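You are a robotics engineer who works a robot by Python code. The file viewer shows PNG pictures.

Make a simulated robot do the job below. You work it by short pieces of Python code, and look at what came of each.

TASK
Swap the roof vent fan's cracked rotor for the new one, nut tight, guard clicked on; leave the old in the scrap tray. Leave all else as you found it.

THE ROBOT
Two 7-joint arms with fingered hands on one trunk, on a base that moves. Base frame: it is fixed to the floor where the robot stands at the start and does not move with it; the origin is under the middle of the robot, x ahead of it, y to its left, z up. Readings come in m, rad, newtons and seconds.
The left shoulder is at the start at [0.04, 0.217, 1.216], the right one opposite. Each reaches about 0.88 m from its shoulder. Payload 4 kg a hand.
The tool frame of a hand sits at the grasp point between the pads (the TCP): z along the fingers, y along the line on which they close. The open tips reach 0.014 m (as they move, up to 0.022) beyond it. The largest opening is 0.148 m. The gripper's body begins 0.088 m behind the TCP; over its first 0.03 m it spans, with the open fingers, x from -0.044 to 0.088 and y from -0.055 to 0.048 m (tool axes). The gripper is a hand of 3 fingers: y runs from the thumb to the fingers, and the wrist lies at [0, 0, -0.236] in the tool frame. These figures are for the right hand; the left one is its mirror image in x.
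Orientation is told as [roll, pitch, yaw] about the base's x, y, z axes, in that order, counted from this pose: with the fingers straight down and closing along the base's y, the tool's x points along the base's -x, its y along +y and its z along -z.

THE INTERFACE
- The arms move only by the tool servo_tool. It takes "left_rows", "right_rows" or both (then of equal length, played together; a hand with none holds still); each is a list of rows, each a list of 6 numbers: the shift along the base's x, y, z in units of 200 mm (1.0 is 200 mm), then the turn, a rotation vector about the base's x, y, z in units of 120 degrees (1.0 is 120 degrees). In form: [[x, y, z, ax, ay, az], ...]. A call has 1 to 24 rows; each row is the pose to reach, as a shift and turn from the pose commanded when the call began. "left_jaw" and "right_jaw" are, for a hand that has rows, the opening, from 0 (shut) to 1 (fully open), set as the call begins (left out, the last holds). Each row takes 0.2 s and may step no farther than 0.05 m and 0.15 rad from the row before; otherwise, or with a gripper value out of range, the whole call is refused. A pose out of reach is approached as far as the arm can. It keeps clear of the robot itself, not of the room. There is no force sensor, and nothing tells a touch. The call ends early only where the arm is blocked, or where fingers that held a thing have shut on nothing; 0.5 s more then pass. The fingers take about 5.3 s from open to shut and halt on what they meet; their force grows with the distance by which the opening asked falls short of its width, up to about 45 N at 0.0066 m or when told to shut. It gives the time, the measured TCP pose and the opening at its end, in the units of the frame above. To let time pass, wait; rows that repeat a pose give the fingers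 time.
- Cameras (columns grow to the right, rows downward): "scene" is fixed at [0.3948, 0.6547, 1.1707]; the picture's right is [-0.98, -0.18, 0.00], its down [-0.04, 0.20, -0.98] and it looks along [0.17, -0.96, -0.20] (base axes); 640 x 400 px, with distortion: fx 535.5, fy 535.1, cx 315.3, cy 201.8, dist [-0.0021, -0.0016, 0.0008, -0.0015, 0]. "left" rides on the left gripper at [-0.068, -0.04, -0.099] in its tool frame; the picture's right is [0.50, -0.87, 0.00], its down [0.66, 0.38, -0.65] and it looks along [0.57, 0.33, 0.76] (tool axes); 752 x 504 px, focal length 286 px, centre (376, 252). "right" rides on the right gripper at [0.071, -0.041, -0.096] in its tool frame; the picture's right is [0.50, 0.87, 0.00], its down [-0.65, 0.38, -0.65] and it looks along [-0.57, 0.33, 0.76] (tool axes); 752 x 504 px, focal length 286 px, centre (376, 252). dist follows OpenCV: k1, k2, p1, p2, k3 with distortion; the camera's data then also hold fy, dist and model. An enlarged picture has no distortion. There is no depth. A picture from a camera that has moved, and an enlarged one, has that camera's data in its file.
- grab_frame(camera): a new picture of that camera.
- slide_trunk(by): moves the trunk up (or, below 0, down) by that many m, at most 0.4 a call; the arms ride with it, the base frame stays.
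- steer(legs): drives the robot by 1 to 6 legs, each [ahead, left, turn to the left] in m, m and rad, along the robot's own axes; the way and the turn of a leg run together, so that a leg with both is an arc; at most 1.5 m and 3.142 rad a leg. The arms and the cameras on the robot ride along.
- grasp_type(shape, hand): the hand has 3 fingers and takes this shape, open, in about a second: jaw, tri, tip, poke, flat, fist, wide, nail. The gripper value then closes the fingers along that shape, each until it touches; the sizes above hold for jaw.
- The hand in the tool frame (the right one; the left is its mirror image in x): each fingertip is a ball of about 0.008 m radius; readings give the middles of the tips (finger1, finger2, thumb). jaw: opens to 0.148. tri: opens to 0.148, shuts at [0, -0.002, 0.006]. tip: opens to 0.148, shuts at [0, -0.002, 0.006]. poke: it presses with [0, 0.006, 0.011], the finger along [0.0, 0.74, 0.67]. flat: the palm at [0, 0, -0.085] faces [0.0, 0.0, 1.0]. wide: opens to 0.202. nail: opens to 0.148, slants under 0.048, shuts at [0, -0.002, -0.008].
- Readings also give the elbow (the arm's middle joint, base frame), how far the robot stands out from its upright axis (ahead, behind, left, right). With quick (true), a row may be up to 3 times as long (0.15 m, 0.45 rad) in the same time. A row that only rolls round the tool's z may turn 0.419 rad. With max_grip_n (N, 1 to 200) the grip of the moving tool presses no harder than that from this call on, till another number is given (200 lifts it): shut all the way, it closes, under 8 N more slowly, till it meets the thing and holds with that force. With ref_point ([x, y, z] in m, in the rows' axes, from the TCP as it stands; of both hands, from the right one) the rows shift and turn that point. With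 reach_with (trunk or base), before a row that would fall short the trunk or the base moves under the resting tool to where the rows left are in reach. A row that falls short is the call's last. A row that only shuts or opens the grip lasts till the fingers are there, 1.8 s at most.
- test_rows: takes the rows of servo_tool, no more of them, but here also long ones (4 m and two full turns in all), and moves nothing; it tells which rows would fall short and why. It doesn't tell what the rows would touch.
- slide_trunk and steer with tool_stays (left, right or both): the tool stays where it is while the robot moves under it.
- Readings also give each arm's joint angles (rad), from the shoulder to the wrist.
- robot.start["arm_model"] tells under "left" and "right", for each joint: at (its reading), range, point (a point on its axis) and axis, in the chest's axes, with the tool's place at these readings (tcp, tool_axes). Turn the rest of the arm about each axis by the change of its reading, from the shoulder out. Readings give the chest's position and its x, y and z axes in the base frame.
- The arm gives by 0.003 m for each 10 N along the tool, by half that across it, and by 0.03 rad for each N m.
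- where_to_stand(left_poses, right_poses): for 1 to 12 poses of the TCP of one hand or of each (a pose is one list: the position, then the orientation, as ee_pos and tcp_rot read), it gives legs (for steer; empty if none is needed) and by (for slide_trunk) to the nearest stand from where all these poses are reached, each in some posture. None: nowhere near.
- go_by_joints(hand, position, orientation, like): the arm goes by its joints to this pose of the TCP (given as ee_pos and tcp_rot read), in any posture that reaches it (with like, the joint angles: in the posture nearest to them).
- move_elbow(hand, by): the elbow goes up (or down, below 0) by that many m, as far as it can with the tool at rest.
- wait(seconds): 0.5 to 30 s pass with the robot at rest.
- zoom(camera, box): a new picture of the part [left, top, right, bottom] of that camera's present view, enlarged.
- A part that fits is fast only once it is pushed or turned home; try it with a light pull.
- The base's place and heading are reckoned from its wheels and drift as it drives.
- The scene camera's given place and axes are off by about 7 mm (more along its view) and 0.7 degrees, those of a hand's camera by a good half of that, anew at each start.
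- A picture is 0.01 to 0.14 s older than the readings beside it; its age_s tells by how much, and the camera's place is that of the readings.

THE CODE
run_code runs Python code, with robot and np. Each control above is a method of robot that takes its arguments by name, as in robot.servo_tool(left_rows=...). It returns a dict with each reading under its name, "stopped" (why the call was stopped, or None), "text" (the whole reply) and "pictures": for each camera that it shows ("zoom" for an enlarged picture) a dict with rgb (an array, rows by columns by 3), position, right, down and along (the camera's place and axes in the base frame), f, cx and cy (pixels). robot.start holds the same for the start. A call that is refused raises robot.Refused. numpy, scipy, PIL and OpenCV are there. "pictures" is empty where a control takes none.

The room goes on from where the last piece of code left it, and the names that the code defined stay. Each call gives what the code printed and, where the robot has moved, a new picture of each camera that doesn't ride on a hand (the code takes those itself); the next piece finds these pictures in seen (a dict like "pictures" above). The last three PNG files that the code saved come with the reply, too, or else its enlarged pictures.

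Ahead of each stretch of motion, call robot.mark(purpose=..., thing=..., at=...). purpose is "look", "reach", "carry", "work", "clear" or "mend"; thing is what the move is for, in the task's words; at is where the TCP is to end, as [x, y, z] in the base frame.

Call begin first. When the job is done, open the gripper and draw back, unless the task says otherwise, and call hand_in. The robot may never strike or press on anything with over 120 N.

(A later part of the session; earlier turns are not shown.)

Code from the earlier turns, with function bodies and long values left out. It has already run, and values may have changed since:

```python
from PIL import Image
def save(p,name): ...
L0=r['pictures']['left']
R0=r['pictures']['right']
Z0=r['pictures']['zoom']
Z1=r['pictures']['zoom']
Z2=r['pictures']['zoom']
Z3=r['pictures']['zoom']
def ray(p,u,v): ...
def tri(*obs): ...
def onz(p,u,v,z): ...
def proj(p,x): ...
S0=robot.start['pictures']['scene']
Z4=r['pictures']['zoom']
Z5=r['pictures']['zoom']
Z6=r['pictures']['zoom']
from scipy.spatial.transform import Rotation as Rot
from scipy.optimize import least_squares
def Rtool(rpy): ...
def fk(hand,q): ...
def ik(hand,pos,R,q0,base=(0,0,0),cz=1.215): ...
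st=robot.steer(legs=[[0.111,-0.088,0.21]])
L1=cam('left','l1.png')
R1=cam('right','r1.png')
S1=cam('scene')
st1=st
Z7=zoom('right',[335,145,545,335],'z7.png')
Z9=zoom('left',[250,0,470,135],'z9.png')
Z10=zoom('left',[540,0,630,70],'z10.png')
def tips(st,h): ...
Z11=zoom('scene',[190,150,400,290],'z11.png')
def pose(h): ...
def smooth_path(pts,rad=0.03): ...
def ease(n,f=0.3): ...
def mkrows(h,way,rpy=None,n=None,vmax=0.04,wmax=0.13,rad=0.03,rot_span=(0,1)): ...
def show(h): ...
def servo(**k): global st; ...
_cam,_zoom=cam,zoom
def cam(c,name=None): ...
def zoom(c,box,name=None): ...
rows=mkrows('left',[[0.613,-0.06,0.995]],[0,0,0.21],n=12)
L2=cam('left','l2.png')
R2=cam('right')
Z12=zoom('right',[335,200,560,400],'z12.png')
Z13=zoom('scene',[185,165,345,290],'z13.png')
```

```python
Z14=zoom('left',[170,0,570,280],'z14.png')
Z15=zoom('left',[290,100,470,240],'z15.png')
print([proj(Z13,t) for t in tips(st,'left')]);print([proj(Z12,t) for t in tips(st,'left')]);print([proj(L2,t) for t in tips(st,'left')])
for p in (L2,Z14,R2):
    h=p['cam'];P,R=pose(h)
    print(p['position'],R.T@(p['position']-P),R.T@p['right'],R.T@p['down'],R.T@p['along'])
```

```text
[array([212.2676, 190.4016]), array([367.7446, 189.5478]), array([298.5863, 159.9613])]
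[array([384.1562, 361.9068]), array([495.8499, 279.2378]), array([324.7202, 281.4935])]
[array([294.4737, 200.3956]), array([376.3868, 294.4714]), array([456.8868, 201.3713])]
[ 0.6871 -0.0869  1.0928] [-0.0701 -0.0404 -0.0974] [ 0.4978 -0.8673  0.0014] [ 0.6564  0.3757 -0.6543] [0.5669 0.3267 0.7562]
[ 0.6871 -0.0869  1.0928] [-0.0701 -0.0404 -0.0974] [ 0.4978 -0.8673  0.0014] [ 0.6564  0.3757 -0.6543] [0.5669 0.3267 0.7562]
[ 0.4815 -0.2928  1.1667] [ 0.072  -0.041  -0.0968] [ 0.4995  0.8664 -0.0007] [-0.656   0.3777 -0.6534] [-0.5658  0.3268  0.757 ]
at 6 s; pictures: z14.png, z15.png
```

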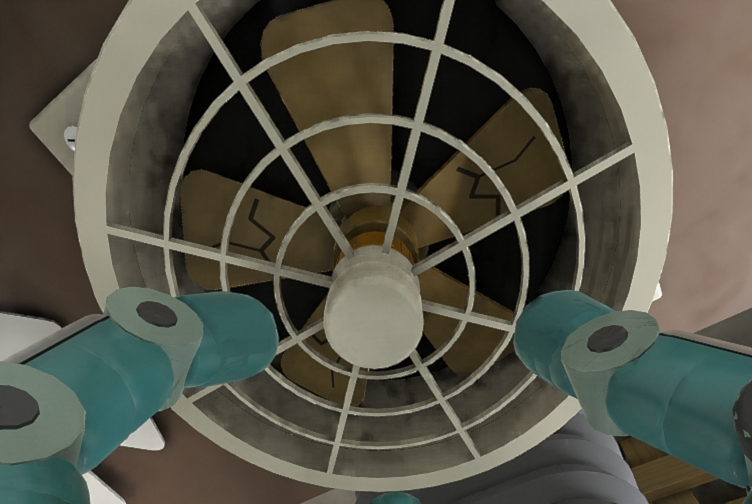

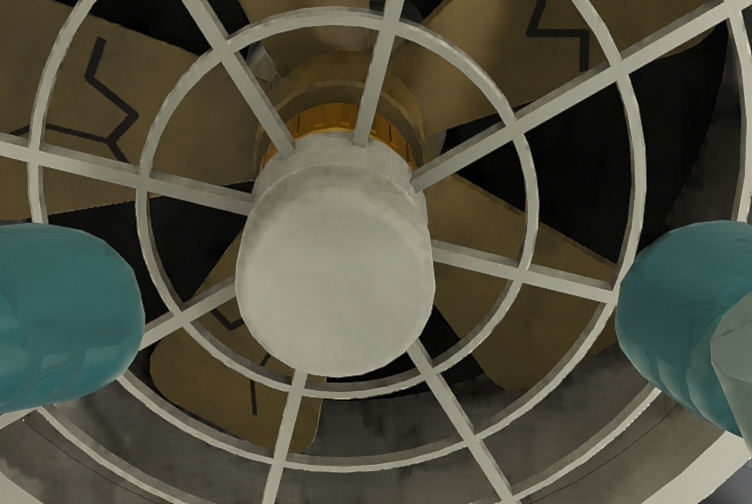

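```python
for p,c,e in [(L0,'left',0),(R0,'right',0),(Z2,'right',0),(Z3,'right',0),(Z4,'right',0)]: p['cam']=c;p['epoch']=0
for p in (Z0,Z1,Z5,Z6,S0): p['cam']='scene'
OBS=[] # (pic,name or fixed xyz,u,v,sigma_px)
def ob(p,lst,s=1.5):
    for n,u,v in lst: OBS.append((p,n,u,v,s))
G=lambda a,j:('G',a,j)
ob(Z14,[(G(282,4),633,149),(G(282,3),572,183),(G(282,2),518,213),(G(282,1),465,242),(G(327,3),438,47),(G(327,2),418,124),(G(327,1),401,192),(G(12,4),192,4),(G(12,3),241,82),(G(12,2),283,148),(G(12,1),319,204),(G(57,4),107,230),(G(57,3),167,244),(G(57,2),223,257),(G(57,1),279,271),(G(147,4),331,473),(G(147,3),338,446),(G(147,2),346,412),(G(192,4),476,458),(G(192,3),459,429),(G(192,2),441,397),('knob',373,323)])
ob(Z7,[(G(237,4),366,231),(G(237,3),370,258),(G(237,2),375,286),(G(192,4),511,245),(G(192,3),483,270),(G(147,4),565,333),(G(147,3),530,338),(G(102,4),516,419),(G(57,4),403,463),(G(12,4),292,454),(G(327,4),222,390),(G(282,4),243,299),('knob',395,396),('sA',595,216),('sB',327,61),('sC',152.5,305),('hub',649,429)])
ob(Z12,[(G(237,4),349,82),(G(192,4),487,95),(G(147,4),539,176),(G(57,4),385,301),(G(327,4),212,236),(G(282,4),232,147),('knob',377,238),('sA',567,67),('sC',146,152)])
ob(Z2,[('knob',373,421),('sA',601,164),('sB',240,77),('sC',144,311),(G(237,4),287,275),(G(192,4),445,266),(G(147,4),551,326),(G(102,4),536,408),(G(57,4),436,461)])
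ob(Z3,[('hub',421,292)]);ob(Z9,[('hub',320,67)]);ob(Z0,[('hub',284,327),('sA',443,250),('sD',196,250)]);ob(Z10,[('sA',377,231)],4)
ob(Z1,[(G(12,4),122,116),(G(57,4),162,157),(G(102,4),302,177),(G(327,4),197,74),('knob',317,62),('sA',525,365),('sB',522,210),('sD',78,366)])
ob(Z13,[(G(12,4),113,291),(G(57,4),153,329),(G(102,4),274,346),(G(147,4),408,331),(G(192,4),456,294),(G(327,4),178,256),('knob',286,245)])
tl=tips(st,'left')
ob(Z13,[(tl[0],222,193),(tl[1],380,193),(tl[2],310,160)],3)
ob(Z12,[(tl[0],386,337),(tl[1],495,248),(tl[2],323,251)],4)
ob(L2,[(tl[0],294,186),(tl[1],381,290),(tl[2],468,186)],4)
tl=tips(st1,'left');tr=tips(st1,'right')
ob(Z11,[(tl[0],95,336),(tl[1],538,334),(tl[2],321,237),(tr[0],540,24)],3)
ob(R1,[(tr[0],575,133),(tr[1],378,327),(tr[2],185,133)],6)
ob(L1,[(tl[0],168,133),(tl[1],381,336),(tl[2],597,128)],6)
PAR={'left':np.zeros(6),'right':np.zeros(6),'scene':np.zeros(6),'odo':np.zeros(3),'C':np.array([0.612,-0.06]),'g':np.array([0.93,0,0.028,0.045,0.062,0.078]),'kz':np.array([0.95]),'scr':np.array([0.86,0.116,0.0]),'hub':np.array([0.58,0.15,0.88])}
def corr(p,P=None):
    P=P or PAR;q=dict(p);d=P[p['cam']]
    M=np.array([p['right'],p['down'],p['along']]).T
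    pos=np.array(p['position'])+M@d[:3];M=M@Rot.from_rotvec(d[3:]).as_matrix()
    if p.get('epoch',1)==0:
        Rz=Rot.from_euler('z',P['odo'][2]).as_matrix();pos=Rz@pos+np.r_[P['odo'][:2],0];M=Rz@M
    q['position']=pos;q['right'],q['down'],q['along']=M.T
    return q
def point(n,P):
    if isinstance(n,np.ndarray): return n
    if callable(n): return n(P)
    if isinstance(n,tuple):
        a=np.radians(n[1])+P['g'][1];r=P['g'][1+n[2]]
        return np.r_[P['C']+r*np.array([np.cos(a),np.sin(a)]),P['g'][0]]
    if n=='knob': return np.r_[P['C'],P['kz']]
    if n in('sA','sB','sC','sD'):
        a=np.radians({'sA':147,'sB':237,'sC':327,'sD':57}[n])+P['scr'][2]
        return np.r_[P['C']+P['scr'][1]*np.array([np.cos(a),np.sin(a)]),P['scr'][0]]
    return P[n]
def BA(verbose=True):
    keys=list(PAR);sz=[len(PAR[k]) for k in keys]
    def un(x): return dict(zip(keys,np.split(x,np.cumsum(sz)[:-1])))
    def f(x):
        P=un(x);res=[];cc={}
        for p,n,u,v,s in OBS:
            if id(p) not in cc: cc[id(p)]=corr(p,P)
            q=cc[id(p)];X=point(n,P);dist=np.linalg.norm(X-q['position'])
            res+=list((proj(q,X)-[u,v])/np.hypot(s,0.0005*p['f']/dist))
        res+=list(P['left']/[.004,.004,.006,.007,.007,.007])+list(P['right']/[.004,.004,.006,.007,.007,.007])+list(P['scene']/[.008,.007,.012,.012,.014,.012])+list(P['odo']/[.004,.004,.008])
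        return np.array(res)
    s=least_squares(f,np.concatenate([PAR[k] for k in keys]),loss='soft_l1',f_scale=2,x_scale=0.01)
    PAR.update(un(s.x));sd=un(np.sqrt(np.diag(np.linalg.inv(s.jac.T@s.jac))))
    for k in keys: print(k,PAR[k],'+-',sd[k])
    r=s.fun[:2*len(OBS)].reshape(-1,2);print('rms',np.sqrt((r**2).mean()))
    for o,e in zip(OBS,r):
        if np.abs(e).max()>2: print('  big',o[0]['cam'],o[1:4],e)
BA()
```

```text
left [-0.0022  0.0036  0.008  -0.0029  0.0002  0.0068] +- [0.0009 0.0008 0.0008 0.0044 0.0044 0.0028]
right [-0.0005  0.0094 -0.0014 -0.0024 -0.0008 -0.0013] +- [0.001  0.0011 0.0011 0.0028 0.0027 0.0025]
scene [-0.0033  0.0016  0.0048  0.0023 -0.0028 -0.0078] +- [0.0019 0.0018 0.0026 0.0026 0.0027 0.0031]
odo [ 0.0008 -0.001  -0.0021] +- [0.0006 0.0017 0.003 ]
C [ 0.6174 -0.059 ] +- [0.0005 0.0006]
g [0.9386 0.0093 0.0298 0.0457 0.0614 0.0772] +- [0.0006 0.0028 0.0003 0.0003 0.0003 0.0003]
kz [0.9587] +- [0.0007]
scr [0.868  0.1152 0.0024] +- [0.0007 0.0004 0.0036]
hub [0.578  0.155  0.8865] +- [0.0007 0.0009 0.0009]
rms 0.7187159903690656
  big scene ('sB', 522, 210) [-2.0385 -0.1192]
  big scene (('G', 57, 4), 153, 329) [-3.4307  0.037 ]
  big scene (('G', 192, 4), 456, 294) [ 0.7158 -2.5659]
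  big scene (('G', 327, 4), 178, 256) [2.1548 0.3242]
at 6 s; pictures: none, as the robot has not moved
```

```python
robot.mark(purpose='reach',thing='guard',at=[0.6174,-0.059,0.9555])
rows=mkrows('left',[[0.6165,-0.0594,0.975],[0.6174,-0.059,0.9555]],n=6)
servo(left_rows=rows,left_jaw=0.29)
Z16=zoom('scene',[205,205,305,280],'z16.png');Z17=zoom('left',[250,150,510,340],'z17.png');Z18=zoom('right',[385,235,505,335],'z18.png')
```

```text
left t 7.6 stopped None pos [0.6185, -0.056, 0.956] rot [0.002, 0.004, 0.213] w 0.0426 
  tips [[-0.0245, 0.015, 0.0062], [0.0253, 0.0147, 0.0055], [0.0006, -0.0292, 0.0061]] 
  q [1.478, -0.016, -1.492, 1.368, -2.339, 1.995, -0.85] elbow [0.4749, 0.1837, 1.1811] chest [0.1263, -0.0744, 1.212]
at 8 s; pictures: scene, z16.png, z17.png, z18.png
```

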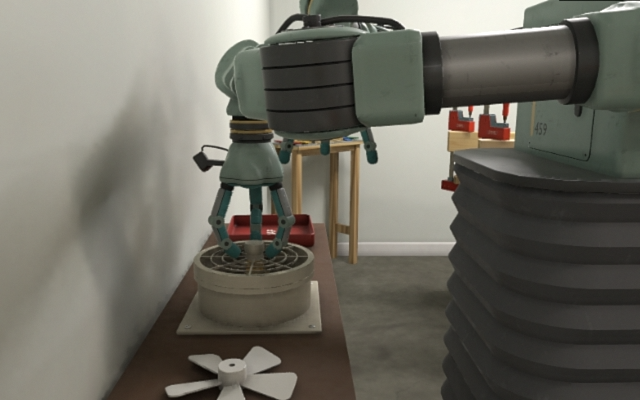

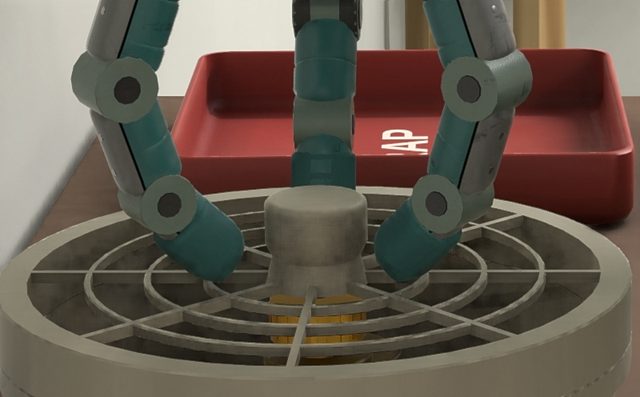

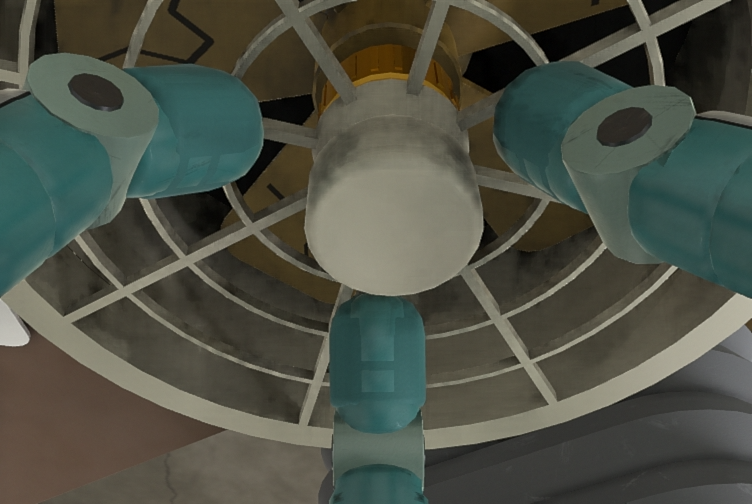

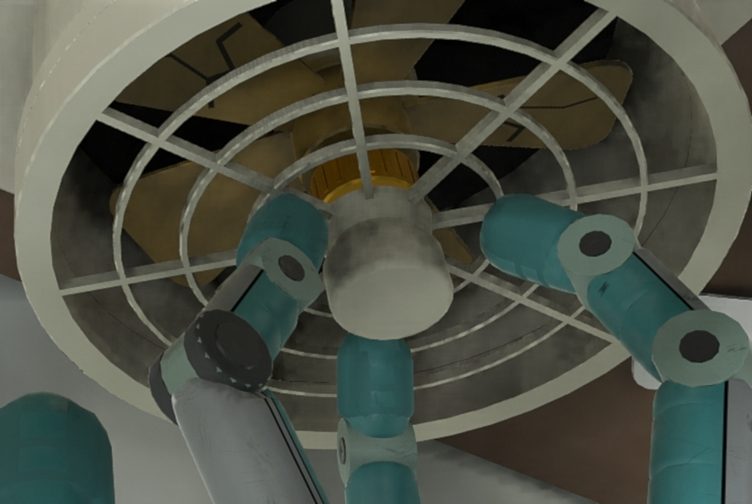

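```python
def rel(*ds):
    return [list(np.r_[np.array(d[:3])/0.2,(np.array(d[3:]) if len(d)>3 else np.zeros(3))/np.radians(120)]) for d in ds]
servo(left_rows=rel(*[[-0.0012,-0.002,0]]*4),left_jaw=0.0)
def center(h):
    t=np.array(st[h+'_fingertips']);A=2*(t[1:,:2]-t[0,:2]);b=(t[1:,:2]**2).sum(1)-(t[0,:2]**2).sum()
    c=np.linalg.solve(A,b);P,R=pose(h);return c,np.linalg.norm(t[0,:2]-c),P+R@np.r_[c,t[:,2].mean()]
print(center('left'));print(st['text'])
Z16=zoom('scene',[205,205,305,280],'z16.png');Z19=zoom('left',[250,150,510,340],'z17.png');LG0=cam('left');stG0=st
```

```text
left t 9.6 stopped None pos [0.6178, -0.0589, 0.953] rot [0.002, 0.005, 0.21] w 0.0259 
  tips [[-0.0157, 0.0095, 0.0054], [0.0136, 0.0084, 0.0041], [-0.0005, -0.0189, 0.004]] 
  q [1.475, -0.019, -1.494, 1.37, -2.34, 1.991, -0.846] elbow [0.475, 0.1852, 1.1783] chest [0.1265, -0.0748, 1.2119]
(array([-0.0014, -0.0011]), np.float64(0.0177949487247298), array([ 0.6194, -0.0597,  0.9485]))
time: 9.6
left_ee_pos: [0.6178, -0.0589, 0.953]
left_tcp_rot: [0.002, 0.005, 0.21]
left_grip_width: 0.0259
left_shape: jaw
left_fingertips: [[-0.0157, 0.0095, 0.0054], [0.0136, 0.0084, 0.0041], [-0.0005, -0.0189, 0.004]]
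left_joint angles: [1.475, -0.019, -1.494, 1.37, -2.34, 1.991, -0.846]
left_elbow: [0.475, 0.1852, 1.1783]
right_ee_pos: [0.5431, -0.2379, 1.0697]
right_tcp_rot: [0.001, 0.002, 0.212]
right_grip_width: 0.1478
right_shape: jaw
right_fingertips: [[0.0714, 0.0406, 0.0059], [-0.0702, 0.0412, 0.0056], [0.0004, -0.0818, 0.0061]]
right_joint angles: [1.761, 0.967, -1.454, 2.224, -2.054, 2.129, 2.117]
right_elbow: [0.4865, -0.5081, 1.2592]
left joints allow a turn about the tool's z of: [2.269, -4.189]
trunk travel left (down, up): [-0.387, 0.119]
robot x, y, heading: [0.1215, -0.0725, 0.212]
stands out: [0.584, 0.276, 0.276, 0.569]
chest position: [0.1265, -0.0748, 1.2119]
chest axes: [[0.9776, 0.2102, -0.0047], [-0.2102, 0.9776, 0.0021], [0.005, -0.0011, 1.0]]
at 10 s; pictures: scene, z16.png, z17.png
```

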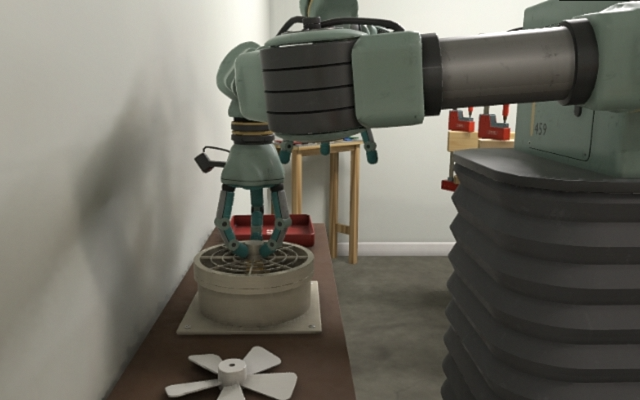

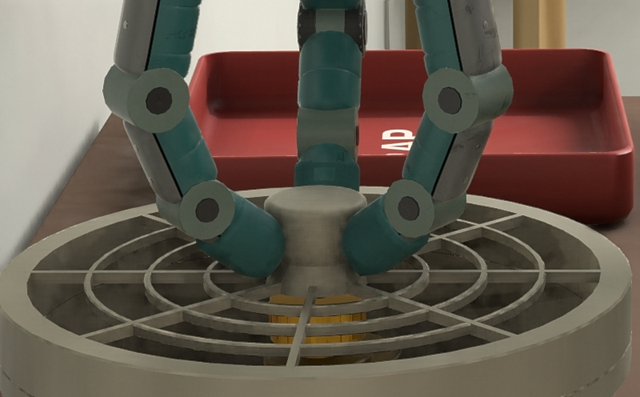

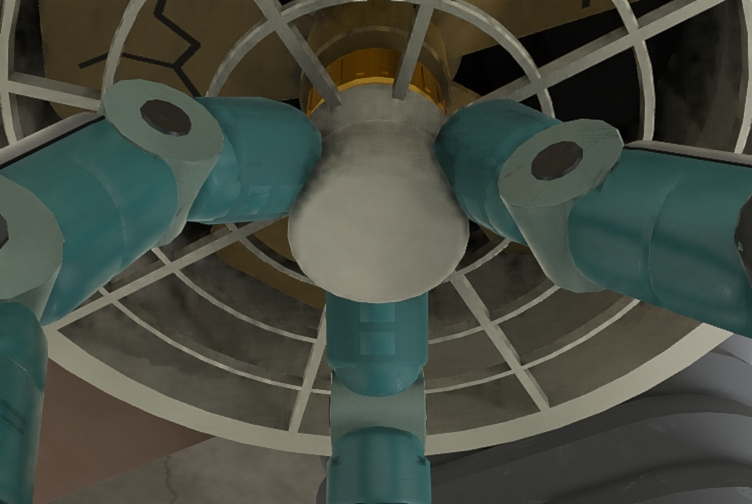

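```python
robot.mark(purpose='work',thing='guard',at=[0.618,-0.059,0.988])
servo(left_rows=rel(*[[0,0,z] for z in (0.002,0.005,0.008,0.012,0.016,0.021,0.027,0.032,0.035)]))
print(center('left'))
Z16=zoom('scene',[185,195,325,300],'z16.png');Z20=zoom('left',[250,150,510,340],'z17.png');Z18=zoom('right',[335,175,565,375],'z18.png')
```

```text
left t 12.2 stopped None pos [0.6188, -0.0574, 0.9911] rot [0.0, 0.001, 0.213] w 0.0264 
  tips [[-0.0163, 0.0099, 0.0053], [0.0149, 0.0091, 0.0058], [-0.0001, -0.018, 0.0037]] 
  q [1.55, -0.019, -1.478, 1.368, -2.293, 2.035, -0.866] elbow [0.4787, 0.1863, 1.2087] chest [0.1264, -0.0743, 1.212]
(array([-0.0009,  0.0002]), np.float64(0.01818524905653112), array([ 0.6197, -0.057 ,  0.9862]))
at 12 s; pictures: scene, z16.png, z17.png, z18.png
```

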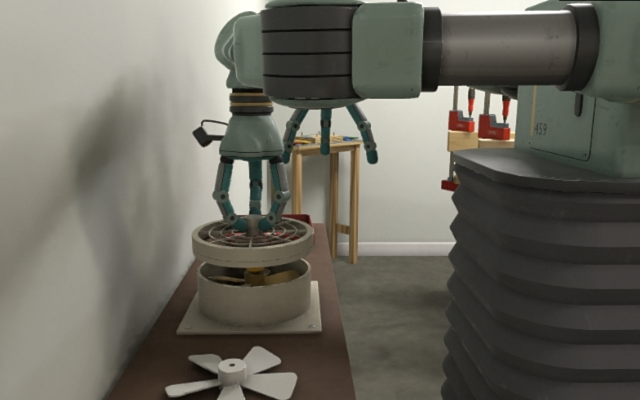

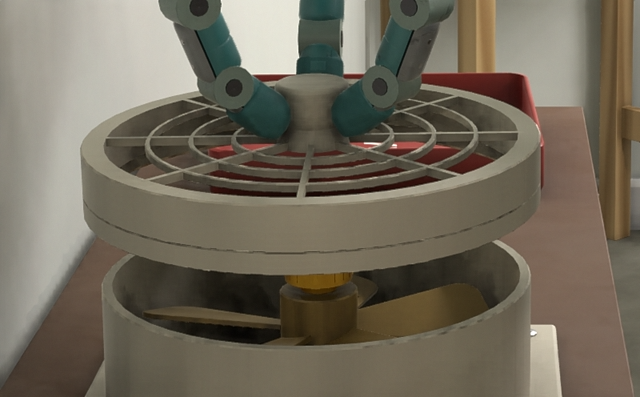

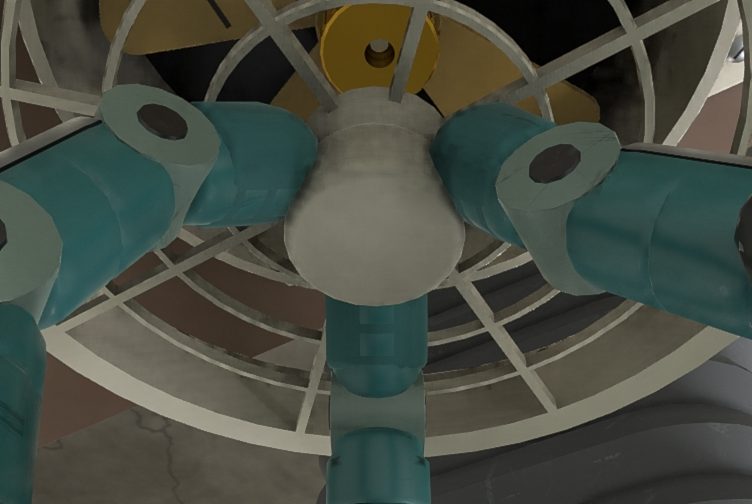

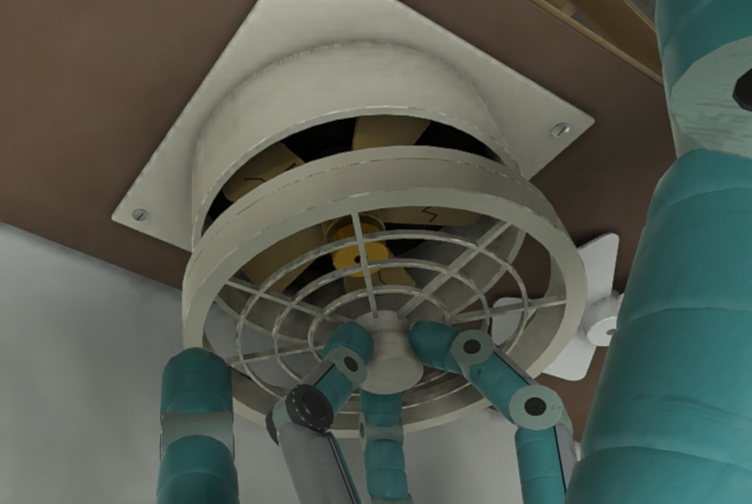

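```python
ZG1=Z16;ZG2=Z18
Z21=zoom('left',[330,130,430,205],'z21.png');Z22=zoom('scene',[225,255,285,295],'z22.png');LG1=cam('left','lg1.png')
print(tri((corr(Z20),379,52),(corr(Z18),359,259)))
# guard lower edge and duct rim
C=np.array([0.6185,-0.0585])
for nm,v in [('guard top front',198),('seam',253),('guard bottom front',273),('duct rim front',348)]:
    q=corr(Z16);o,d=ray(q,310,v);rr=0.0875 if 'duct' not in nm else 0.082
    t=(np.linalg.norm(C-o[:2])-rr)/np.linalg.norm(d[:2]);print(nm,o+d*t)
q=corr(Z16);dist=(np.r_[C,0.95]-q['position'])@q['along'];print('guard dia',(541-81)*dist/q['f'],'duct dia',(531-102)*dist/q['f'])
for uv in [(222,278),(0,127),(400,187),(752,18)]: print(onz(corr(L1),*uv,0.862))
```

```text
(array([ 0.618 , -0.0598,  0.9314]), [0.0003, 0.0003])
guard top front [0.5941 0.0255 0.9774]
seam [0.5944 0.0256 0.9583]
guard bottom front [0.5945 0.0257 0.9512]
duct rim front [0.5965 0.0205 0.9226]
guard dia 0.1743387362610518 duct dia 0.1625898214260679
[0.3925 0.3977 0.862 ]
[0.6026 0.4553 0.862 ]
[0.4444 0.1535 0.862 ]
[ 0.4922 -0.1066  0.862 ]
at 12 s; pictures: z21.png, z22.png, lg1.png
```

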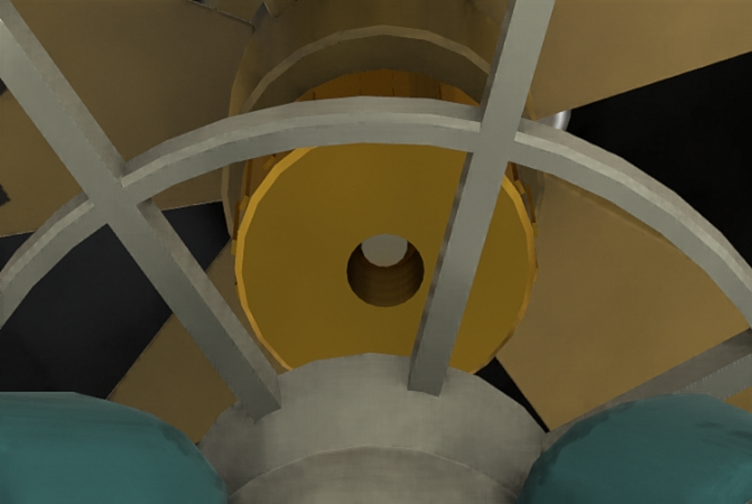

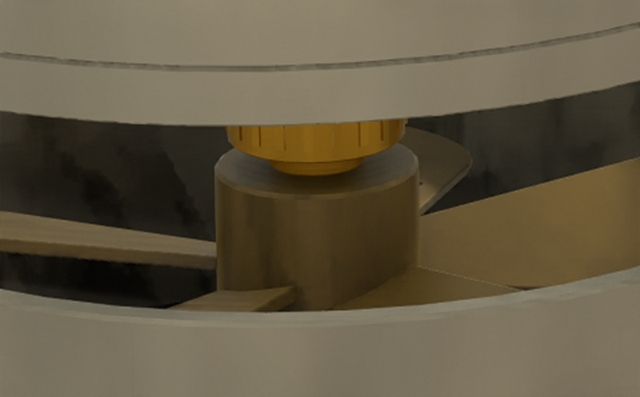

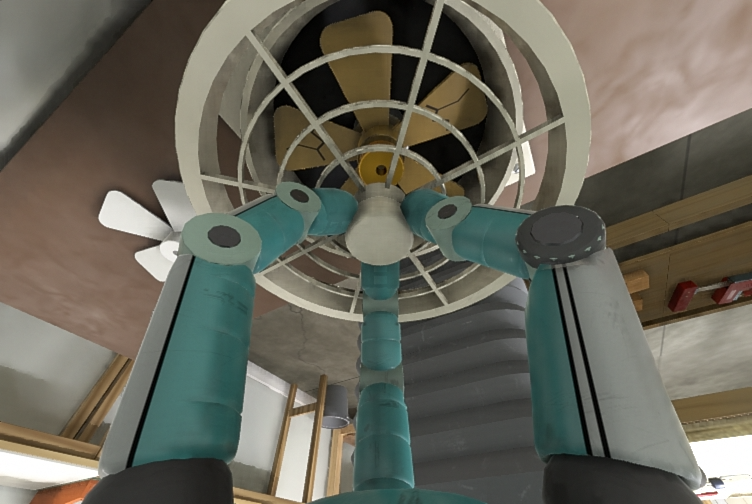

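```python
GP=np.array([0.5286,0.326,0.9035])
robot.mark(purpose='carry',thing='guard',at=GP.tolist())
rows=mkrows('left',[[GP[0],GP[1],0.995],GP],n=20,rad=0.045)
servo(left_rows=rows)
print(center('left'))
LG2=cam('left','lg2.png');Z23=zoom('left',[250,150,510,340],'z17.png')
```

```text
left t 17.3 stopped None pos [0.5281, 0.3251, 0.9021] rot [0.002, 0.001, 0.213] w 0.0264 
  tips [[-0.0163, 0.0099, 0.0053], [0.0139, 0.0104, 0.0047], [-0.0001, -0.018, 0.0037]] 
  q [1.351, 0.937, -1.503, 1.792, -2.288, 1.803, -1.276] elbow [0.287, 0.4644, 1.1686] chest [0.1258, -0.0725, 1.2163]
(array([-0.001 ,  0.0001]), np.float64(0.018135080971711567), array([0.5291, 0.3254, 0.8975]))
at 17 s; pictures: scene, lg2.png, z17.png
```

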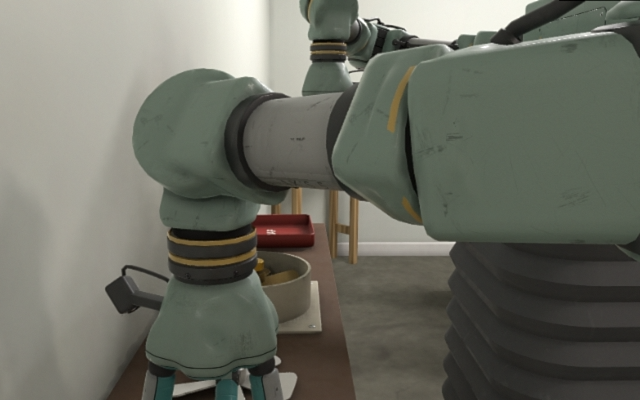

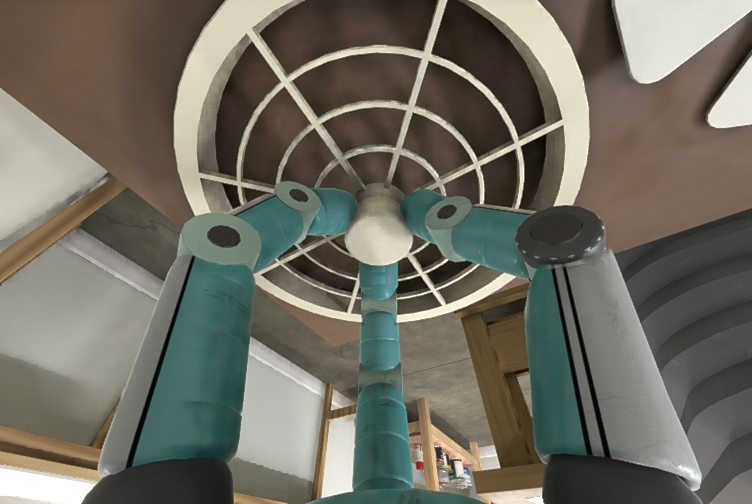

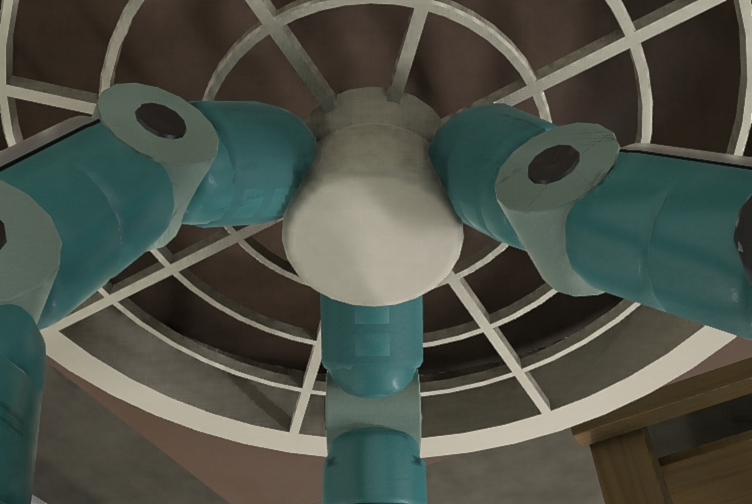

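```python
R3=cam('right','r3.png')
Z24=zoom('left',[170,0,420,170],'z24.png')
Z25=zoom('right',[370,190,520,320],'z25.png')
print(tri((corr(L1),222,278),(corr(LG2),339,345)))
print(tri((corr(Z9),373,433),(corr(LG2),712,127)))
```

```text
(array([0.3874, 0.4053, 0.8576]), [0.0022, 0.0022])
(array([0.5098, 0.1712, 0.8638]), [0.0, 0.0])
at 17 s; pictures: r3.png, z24.png, z25.png
```

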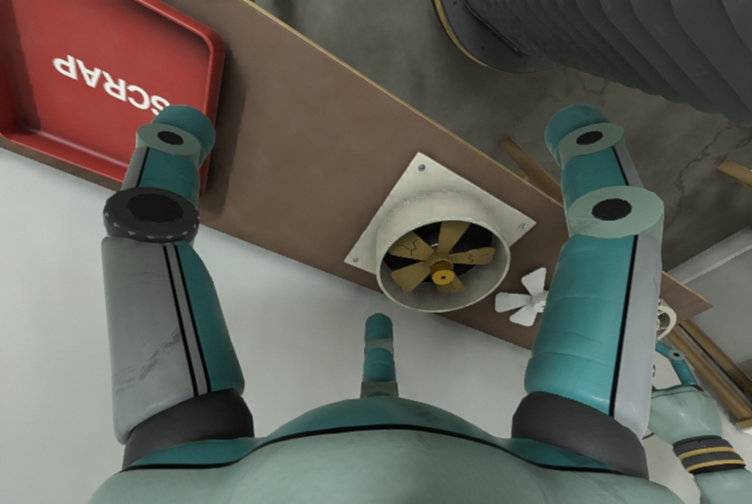

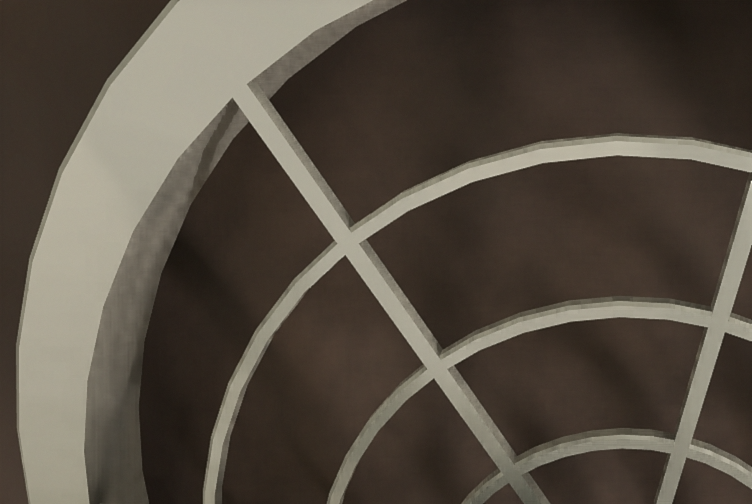

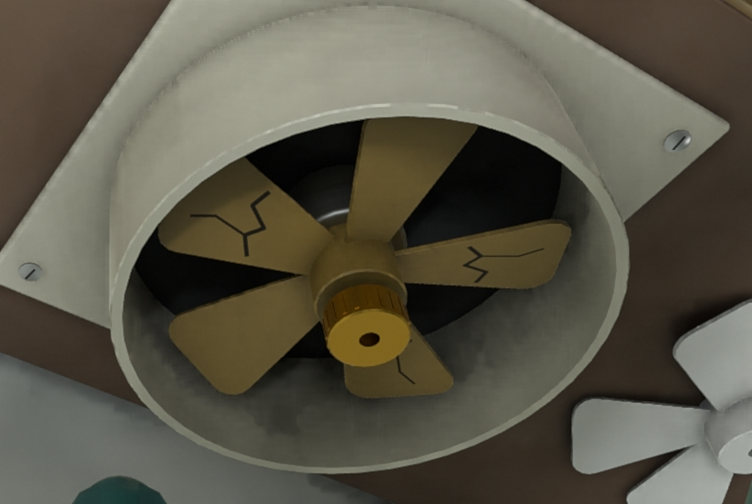

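```python
C=np.array([0.6183,-0.0596])
def onaxis(p,u,v,C_=None):
    C_=C if C_ is None else C_
    o,d=ray(corr(p),u,v);t=((C_-o[:2])@d[:2])/(d[:2]@d[:2]);return o+d*t
q=corr(Z22);dist=(np.r_[C,0.92]-q['position'])@q['along'];k=dist/q['f']
print('nut d',181*k,'hub d',203*k,'knurl bottom',onaxis(Z22,317,137),'hub top',onaxis(Z22,317,168),'blade root top', onaxis(Z22,317,240))
stGP=st
robot.mark(purpose='clear',thing='guard',at=GP.tolist())
servo(left_rows=rel([0,0,0]),left_jaw=0.31)
LG3=cam('left','lg3.png')
rows=mkrows('left',[[GP[0],GP[1],0.985],[C[0],C[1],0.985],[C[0],C[1],0.945]],[0,0,-1.75],n=24,rad=0.04,rot_span=(0.05,0.97))
print(np.abs(np.diff(np.array(rows),axis=0)).max(0)*[.2,.2,.2,2.094,2.094,2.094])
print(robot.test_rows(left_rows=rows)['text'])
```

```text
nut d 0.026375115672567638 hub d 0.029580930837189122 knurl bottom [ 0.6178 -0.0598  0.9195] hub top [ 0.6178 -0.0597  0.9147] blade root top [ 0.618  -0.0597  0.9037]
left t 18.5 stopped None pos [0.5293, 0.3238, 0.902] rot [0.0, 0.001, 0.213] w 0.0472 
  tips [[-0.0266, 0.0164, 0.0059], [0.0259, 0.0168, 0.005], [-0.0002, -0.0301, 0.0049]] 
  q [1.349, 0.935, -1.503, 1.792, -2.286, 1.801, -1.274] elbow [0.287, 0.4644, 1.1686] chest [0.1258, -0.0725, 1.2163]
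[0.0061 0.0264 0.0194 0.     0.0001 0.1172]
every row is in reach
left fingertips at the last pose, as now bent (base frame): [[0.628, -0.088, 0.94], [0.637, -0.036, 0.941], [0.587, -0.053, 0.941]]
at 19 s; pictures: scene, lg3.png
```

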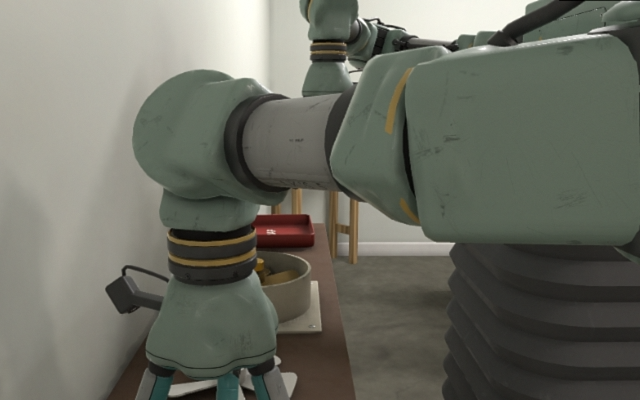

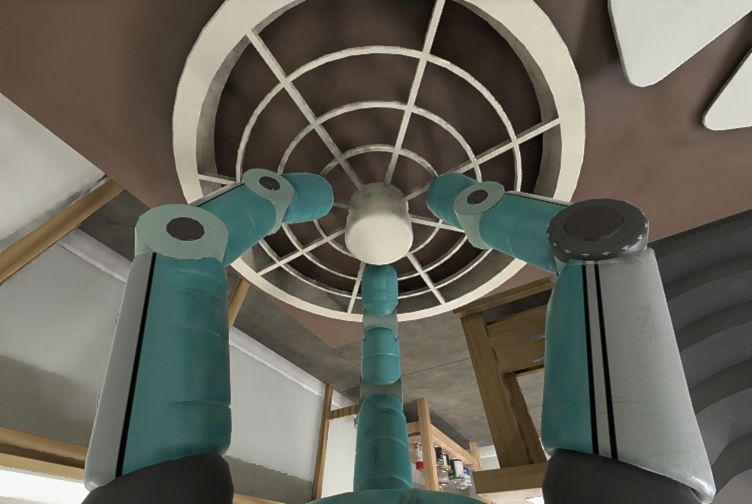

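```python
stGP=st
robot.mark(purpose='reach',thing='nut',at=[C[0],C[1],0.932])
rows=mkrows('left',[[GP[0],GP[1],0.985],[C[0],C[1],0.985],[C[0],C[1],0.945]],[0,0,-1.75],n=24,rad=0.04,rot_span=(0.05,0.97))
pr,_=pose('right')
rr=mkrows('right',[pr+[0.005,-0.025,0]],n=10);rr+=[rr[-1]]*14
servo(left_rows=rows,right_rows=rr,left_jaw=0.28,right_jaw=0.32)
LN0=cam('left','ln0.png');Z26=zoom('left',[250,130,510,320],'z26.png');Z27=zoom('scene',[205,220,305,295],'z27.png');Z28=zoom('right',[385,225,535,345],'z28.png')
```

```text
left t 24.7 stopped None pos [0.6166, -0.059, 0.9445] rot [0.0, -0.002, -1.752] w 0.0423 
  tips [[-0.0253, 0.0134, 0.0053], [0.0249, 0.0142, 0.0052], [0.0003, -0.029, 0.0067]] 
  q [1.587, -0.021, -1.703, 1.374, -2.063, 1.731, -2.676] elbow [0.476, 0.1852, 1.2186] chest [0.1266, -0.0761, 1.2154]
right t 24.7 stopped None pos [0.5464, -0.2618, 1.0713] rot [0.001, 0.002, 0.211] w 0.0468 
  tips [[0.0271, 0.0159, 0.0061], [-0.0264, 0.0166, 0.006], [-0.0001, -0.0323, 0.006]] 
  q [1.768, 1.038, -1.471, 2.22, -2.065, 2.135, 2.04] elbow [0.4683, -0.5247, 1.2635] chest [0.1266, -0.0761, 1.2154]
at 25 s; pictures: scene, z26.png, z27.png, z28.png
```

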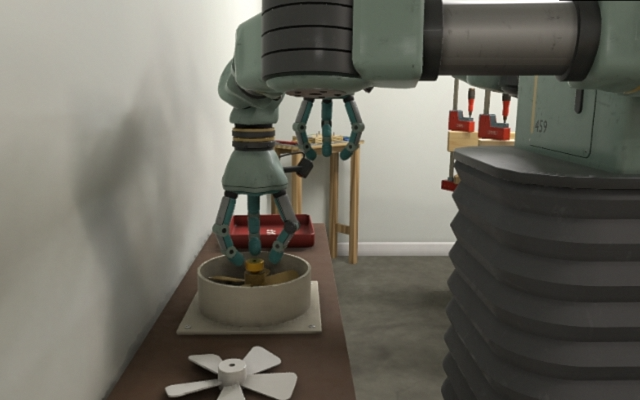

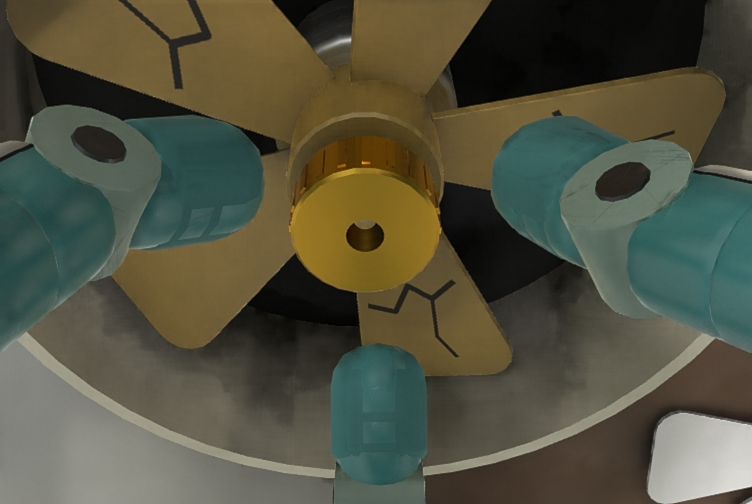

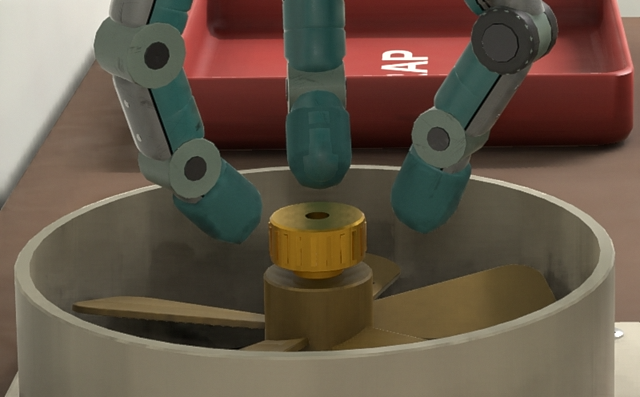

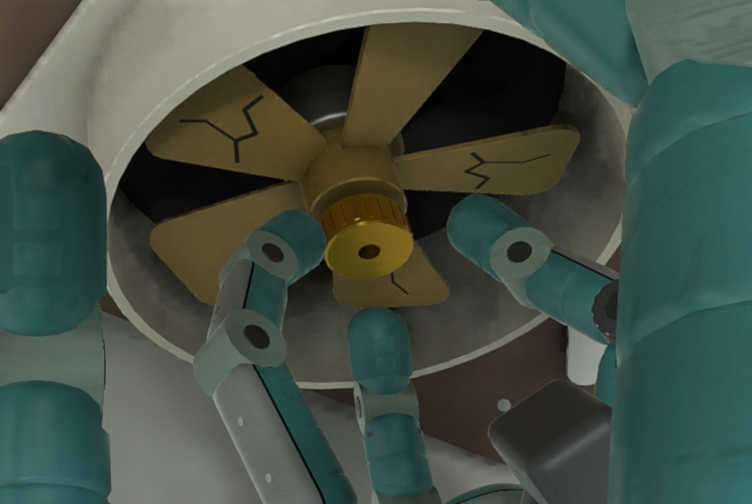

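```python
PAR['nz']=np.array([0.9314]);NT=lambda P:np.r_[P['C'],P['nz']]
ob(Z20,[(NT,379,52)]);ob(Z21,[(NT,385.5,270)]);ob(ZG2,[(NT,359,259)]);ob(Z25,[(NT,369.5,339)]);ob(Z26,[(NT,364.5,235.5)]);ob(Z27,[(NT,317,215)]);ob(Z28,[(NT,370,252)])
ob(Z17,[(G(102,4),66,322),(G(147,4),302,424),(G(192,4),553,403),(G(102,3),128,291),(G(102,2),186,261),(G(192,3),529,362),(G(192,2),503,318)])
OBS[:]=[o for o in OBS if not(o[0] is Z13 and isinstance(o[1],tuple) and o[1][1] in(57,192))]
tl=tips(st,'left');print([proj(corr(Z27),t) for t in tl],[proj(corr(Z28),t) for t in tl],[proj(corr(Z26),t) for t in tl])
BA()
print(onz(corr(Z26),364.5,235.5,PAR['nz'][0]))
P,R=pose('left');print(R.T@(Z26['position']-P))
```

```text
[array([319.1426, 160.0738]), array([229.4254, 209.967 ]), array([416.8643, 207.815 ])] [array([298.6625, 240.2702]), array([376.1018, 329.8177]), array([473.8533, 223.1523])] [array([216.0973, 155.4195]), array([379.5094, 367.4011]), array([548.4567, 153.8081])]
left [-0.0023  0.0029  0.0066 -0.0031  0.      0.009 ] +- [0.0007 0.0008 0.0007 0.004  0.004  0.0024]
right [-0.0016  0.0098 -0.0017 -0.0028 -0.0018 -0.0023] +- [0.001  0.0011 0.0011 0.0028 0.0027 0.0024]
scene [-0.0017  0.0017  0.0058  0.0023 -0.0058 -0.0041] +- [0.0019 0.0018 0.0026 0.0026 0.0026 0.0031]
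odo [ 0.0008 -0.0009 -0.0023] +- [0.0006 0.0017 0.003 ]
C [ 0.6188 -0.0597] +- [0.0005 0.0004]
g [0.9388 0.01   0.0297 0.0457 0.0614 0.0774] +- [0.0006 0.0027 0.0003 0.0003 0.0003 0.0003]
kz [0.9589] +- [0.0007]
scr [0.868  0.1154 0.0037] +- [0.0007 0.0004 0.0034]
hub [0.5793 0.1544 0.8865] +- [0.0006 0.0006 0.0009]
nz [0.9318] +- [0.0007]
rms 0.7743899828668228
  big scene (('G', 57, 4), 162, 157) [-2.0997  0.201 ]
  big scene (('G', 147, 4), 408, 331) [-0.8766 -2.1725]
  big left (<function <lambda> at 0x7f70f93f5a80>, 364.5, 235.5) [ 0.7248 -3.4767]
  big left (('G', 192, 2), 503, 318) [-2.6833  0.5413]
[ 0.6206 -0.0582  0.9318]
[-0.0676 -0.0386 -0.0995]
at 25 s; pictures: none, as the robot has not moved
```

```python
d=np.array([0.0019,-0.0012,-0.0125])
servo(left_rows=rel(d*[.7,.7,.3],d*[1,1,.75],d))
servo(left_rows=rel([0,0,0]),left_jaw=0.0)
print(center('left'));print([l for l in st['text'].split('\n') if 'allow' in l])
BOXH=[250,130,510,320];BOXS=[205,220,305,295];BOXR=[385,225,535,345]
stN0=st
A1=zoom('left',BOXH,'a.png');B1=zoom('scene',BOXS,'b.png');C1=zoom('right',BOXR,'c.png')
```

```text
left t 25.8 stopped None pos [0.6182, -0.0585, 0.9333] rot [-0.002, -0.002, -1.752] w 0.0423 
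  tips [[-0.0253, 0.0134, 0.0053], [0.0249, 0.0142, 0.0052], [0.0003, -0.029, 0.0067]] 
  q [1.566, -0.026, -1.714, 1.36, -2.07, 1.714, -2.674] elbow [0.4785, 0.1848, 1.2095] chest [0.1267, -0.0762, 1.2154]
left t 27.6 stopped None pos [0.6193, -0.0594, 0.9312] rot [0.0, -0.002, -1.753] w 0.0222 
  tips [[-0.0151, 0.0106, 0.0047], [0.0137, 0.0075, 0.005], [-0.0003, -0.0158, 0.0038]] 
  q [1.564, -0.024, -1.716, 1.361, -2.072, 1.71, -2.674] elbow [0.4802, 0.1878, 1.2075] chest [0.1271, -0.0758, 1.2153]
(array([-0.0016,  0.0008]), np.float64(0.016677686070218772), array([ 0.6198, -0.0611,  0.9267]))
["left joints allow a turn about the tool's z of: [0.349, -6.109]"]
at 28 s; pictures: scene, a.png, b.png, c.png
```

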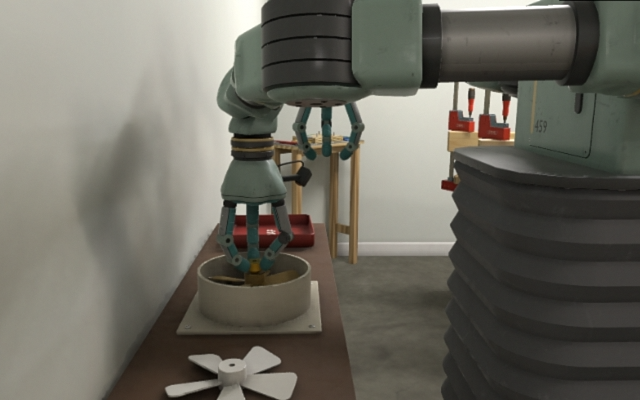

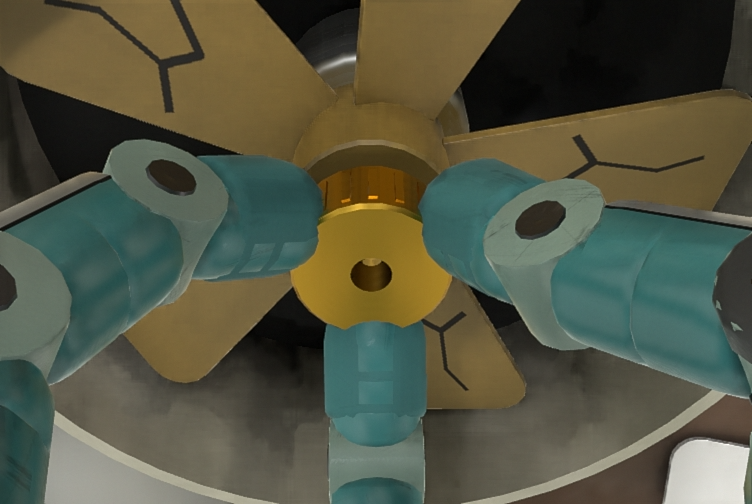

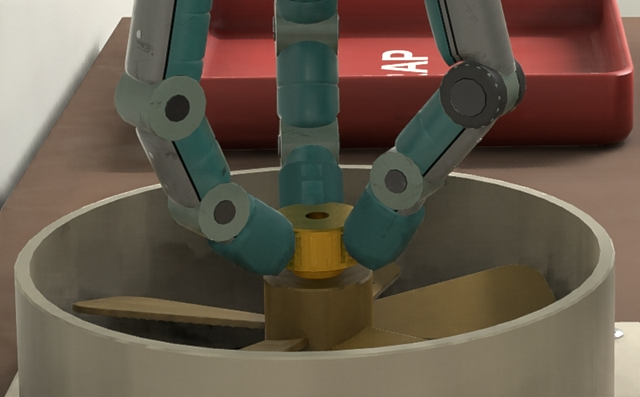

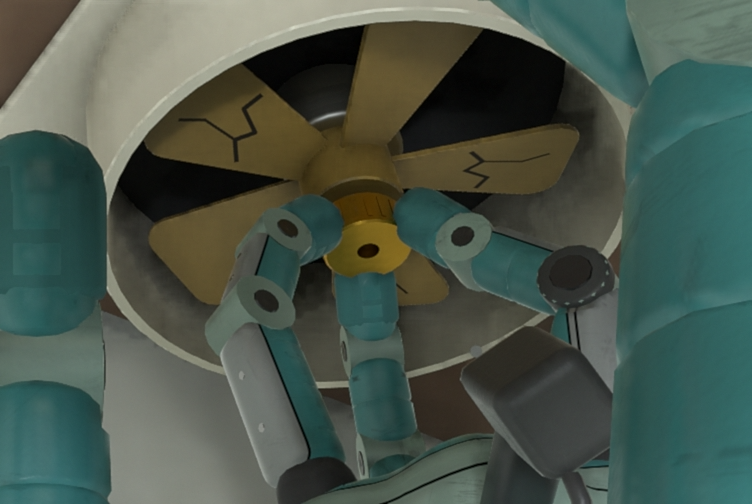

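```python
robot.mark(purpose='work',thing='nut',at=[0.619,-0.0597,0.932])
NB=[335,175,425,265]
N0=zoom('left',NB)
servo(left_rows=rel(*[[0,0,0,0,0,a] for a in (0.08,0.22,0.4,0.58,0.7)]))
print(center('left'))
A2=zoom('left',BOXH,'a.png');B2=zoom('scene',BOXS,'b.png');N1=zoom('left',NB)
def side(ps,name,crop=None):
    ims=[np.asarray(p['rgb']) if crop is None else np.asarray(p['rgb'])[crop[1]:crop[3],crop[0]:crop[2]] for p in ps]
    Image.fromarray(np.hstack(ims).astype(np.uint8)).save(name)
side([N0,N1],'c.png',[130,0,620,504])
```

```text
left t 29.3 stopped None pos [0.6166, -0.0594, 0.9313] rot [-0.003, 0.0, -1.06] w 0.0218 
  tips [[-0.0177, 0.0004, 0.0042], [0.0059, 0.0163, 0.0028], [-0.0007, -0.0154, 0.0033]] 
  q [1.525, -0.021, -1.646, 1.367, -2.164, 1.794, -2.012] elbow [0.4759, 0.1851, 1.1943] chest [0.1254, -0.0744, 1.2104]
(array([-0.0011,  0.0012]), np.float64(0.0166242276460916), array([ 0.6182, -0.0598,  0.9279]))
at 29 s; pictures: scene, a.png, b.png, c.png
```

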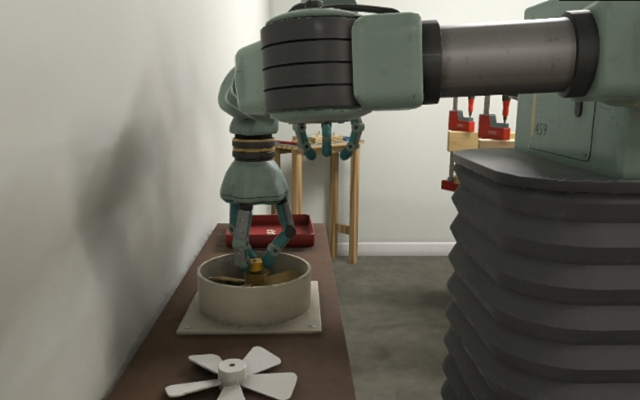

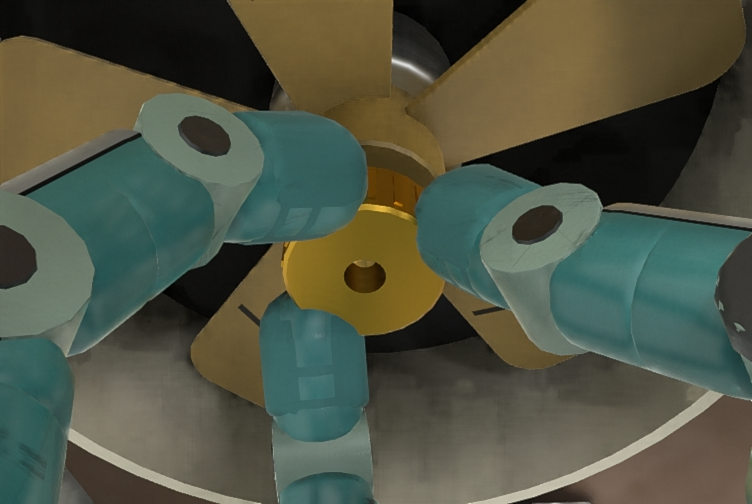

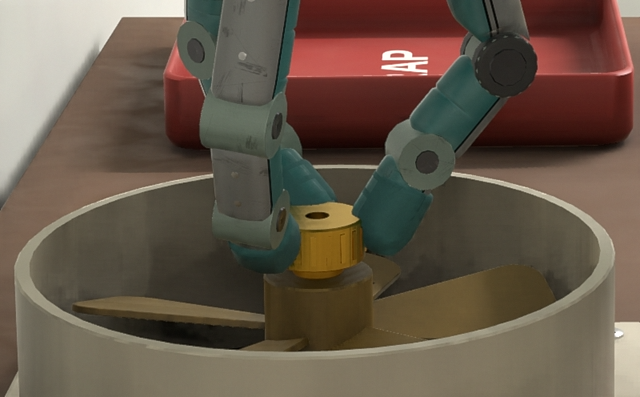

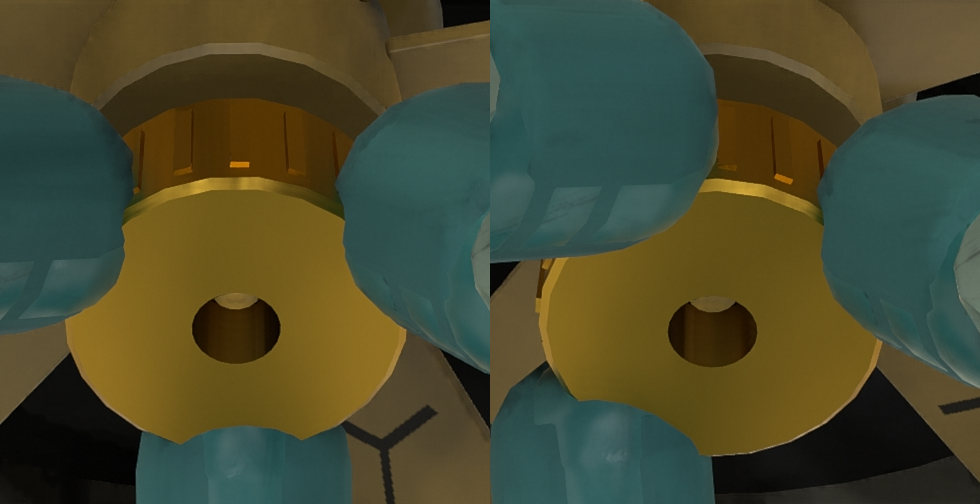

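```python
import cv2
def crops(ps,crop,k,name,gain=1.0,vert=False):
    ims=[cv2.resize(np.clip(np.asarray(p['rgb'])[crop[1]:crop[3],crop[0]:crop[2]]*gain,0,255).astype(np.uint8),None,fx=k,fy=k,interpolation=cv2.INTER_CUBIC) for p in ps]
    Image.fromarray((np.vstack if vert else np.hstack)(ims)).save(name)
crops([Z27,B1,B2],[257,190,377,300],4,'a.png',1.5)
SB=[225,250,285,290]
B2z=zoom('scene',[225,255,285,295]);crops([Z22,B2z],[200,40,440,240],3,'b.png',1.6)
C2=zoom('right',[425,255,465,300],'c.png')
```

```text
at 29 s; pictures: a.png, b.png, c.png
```

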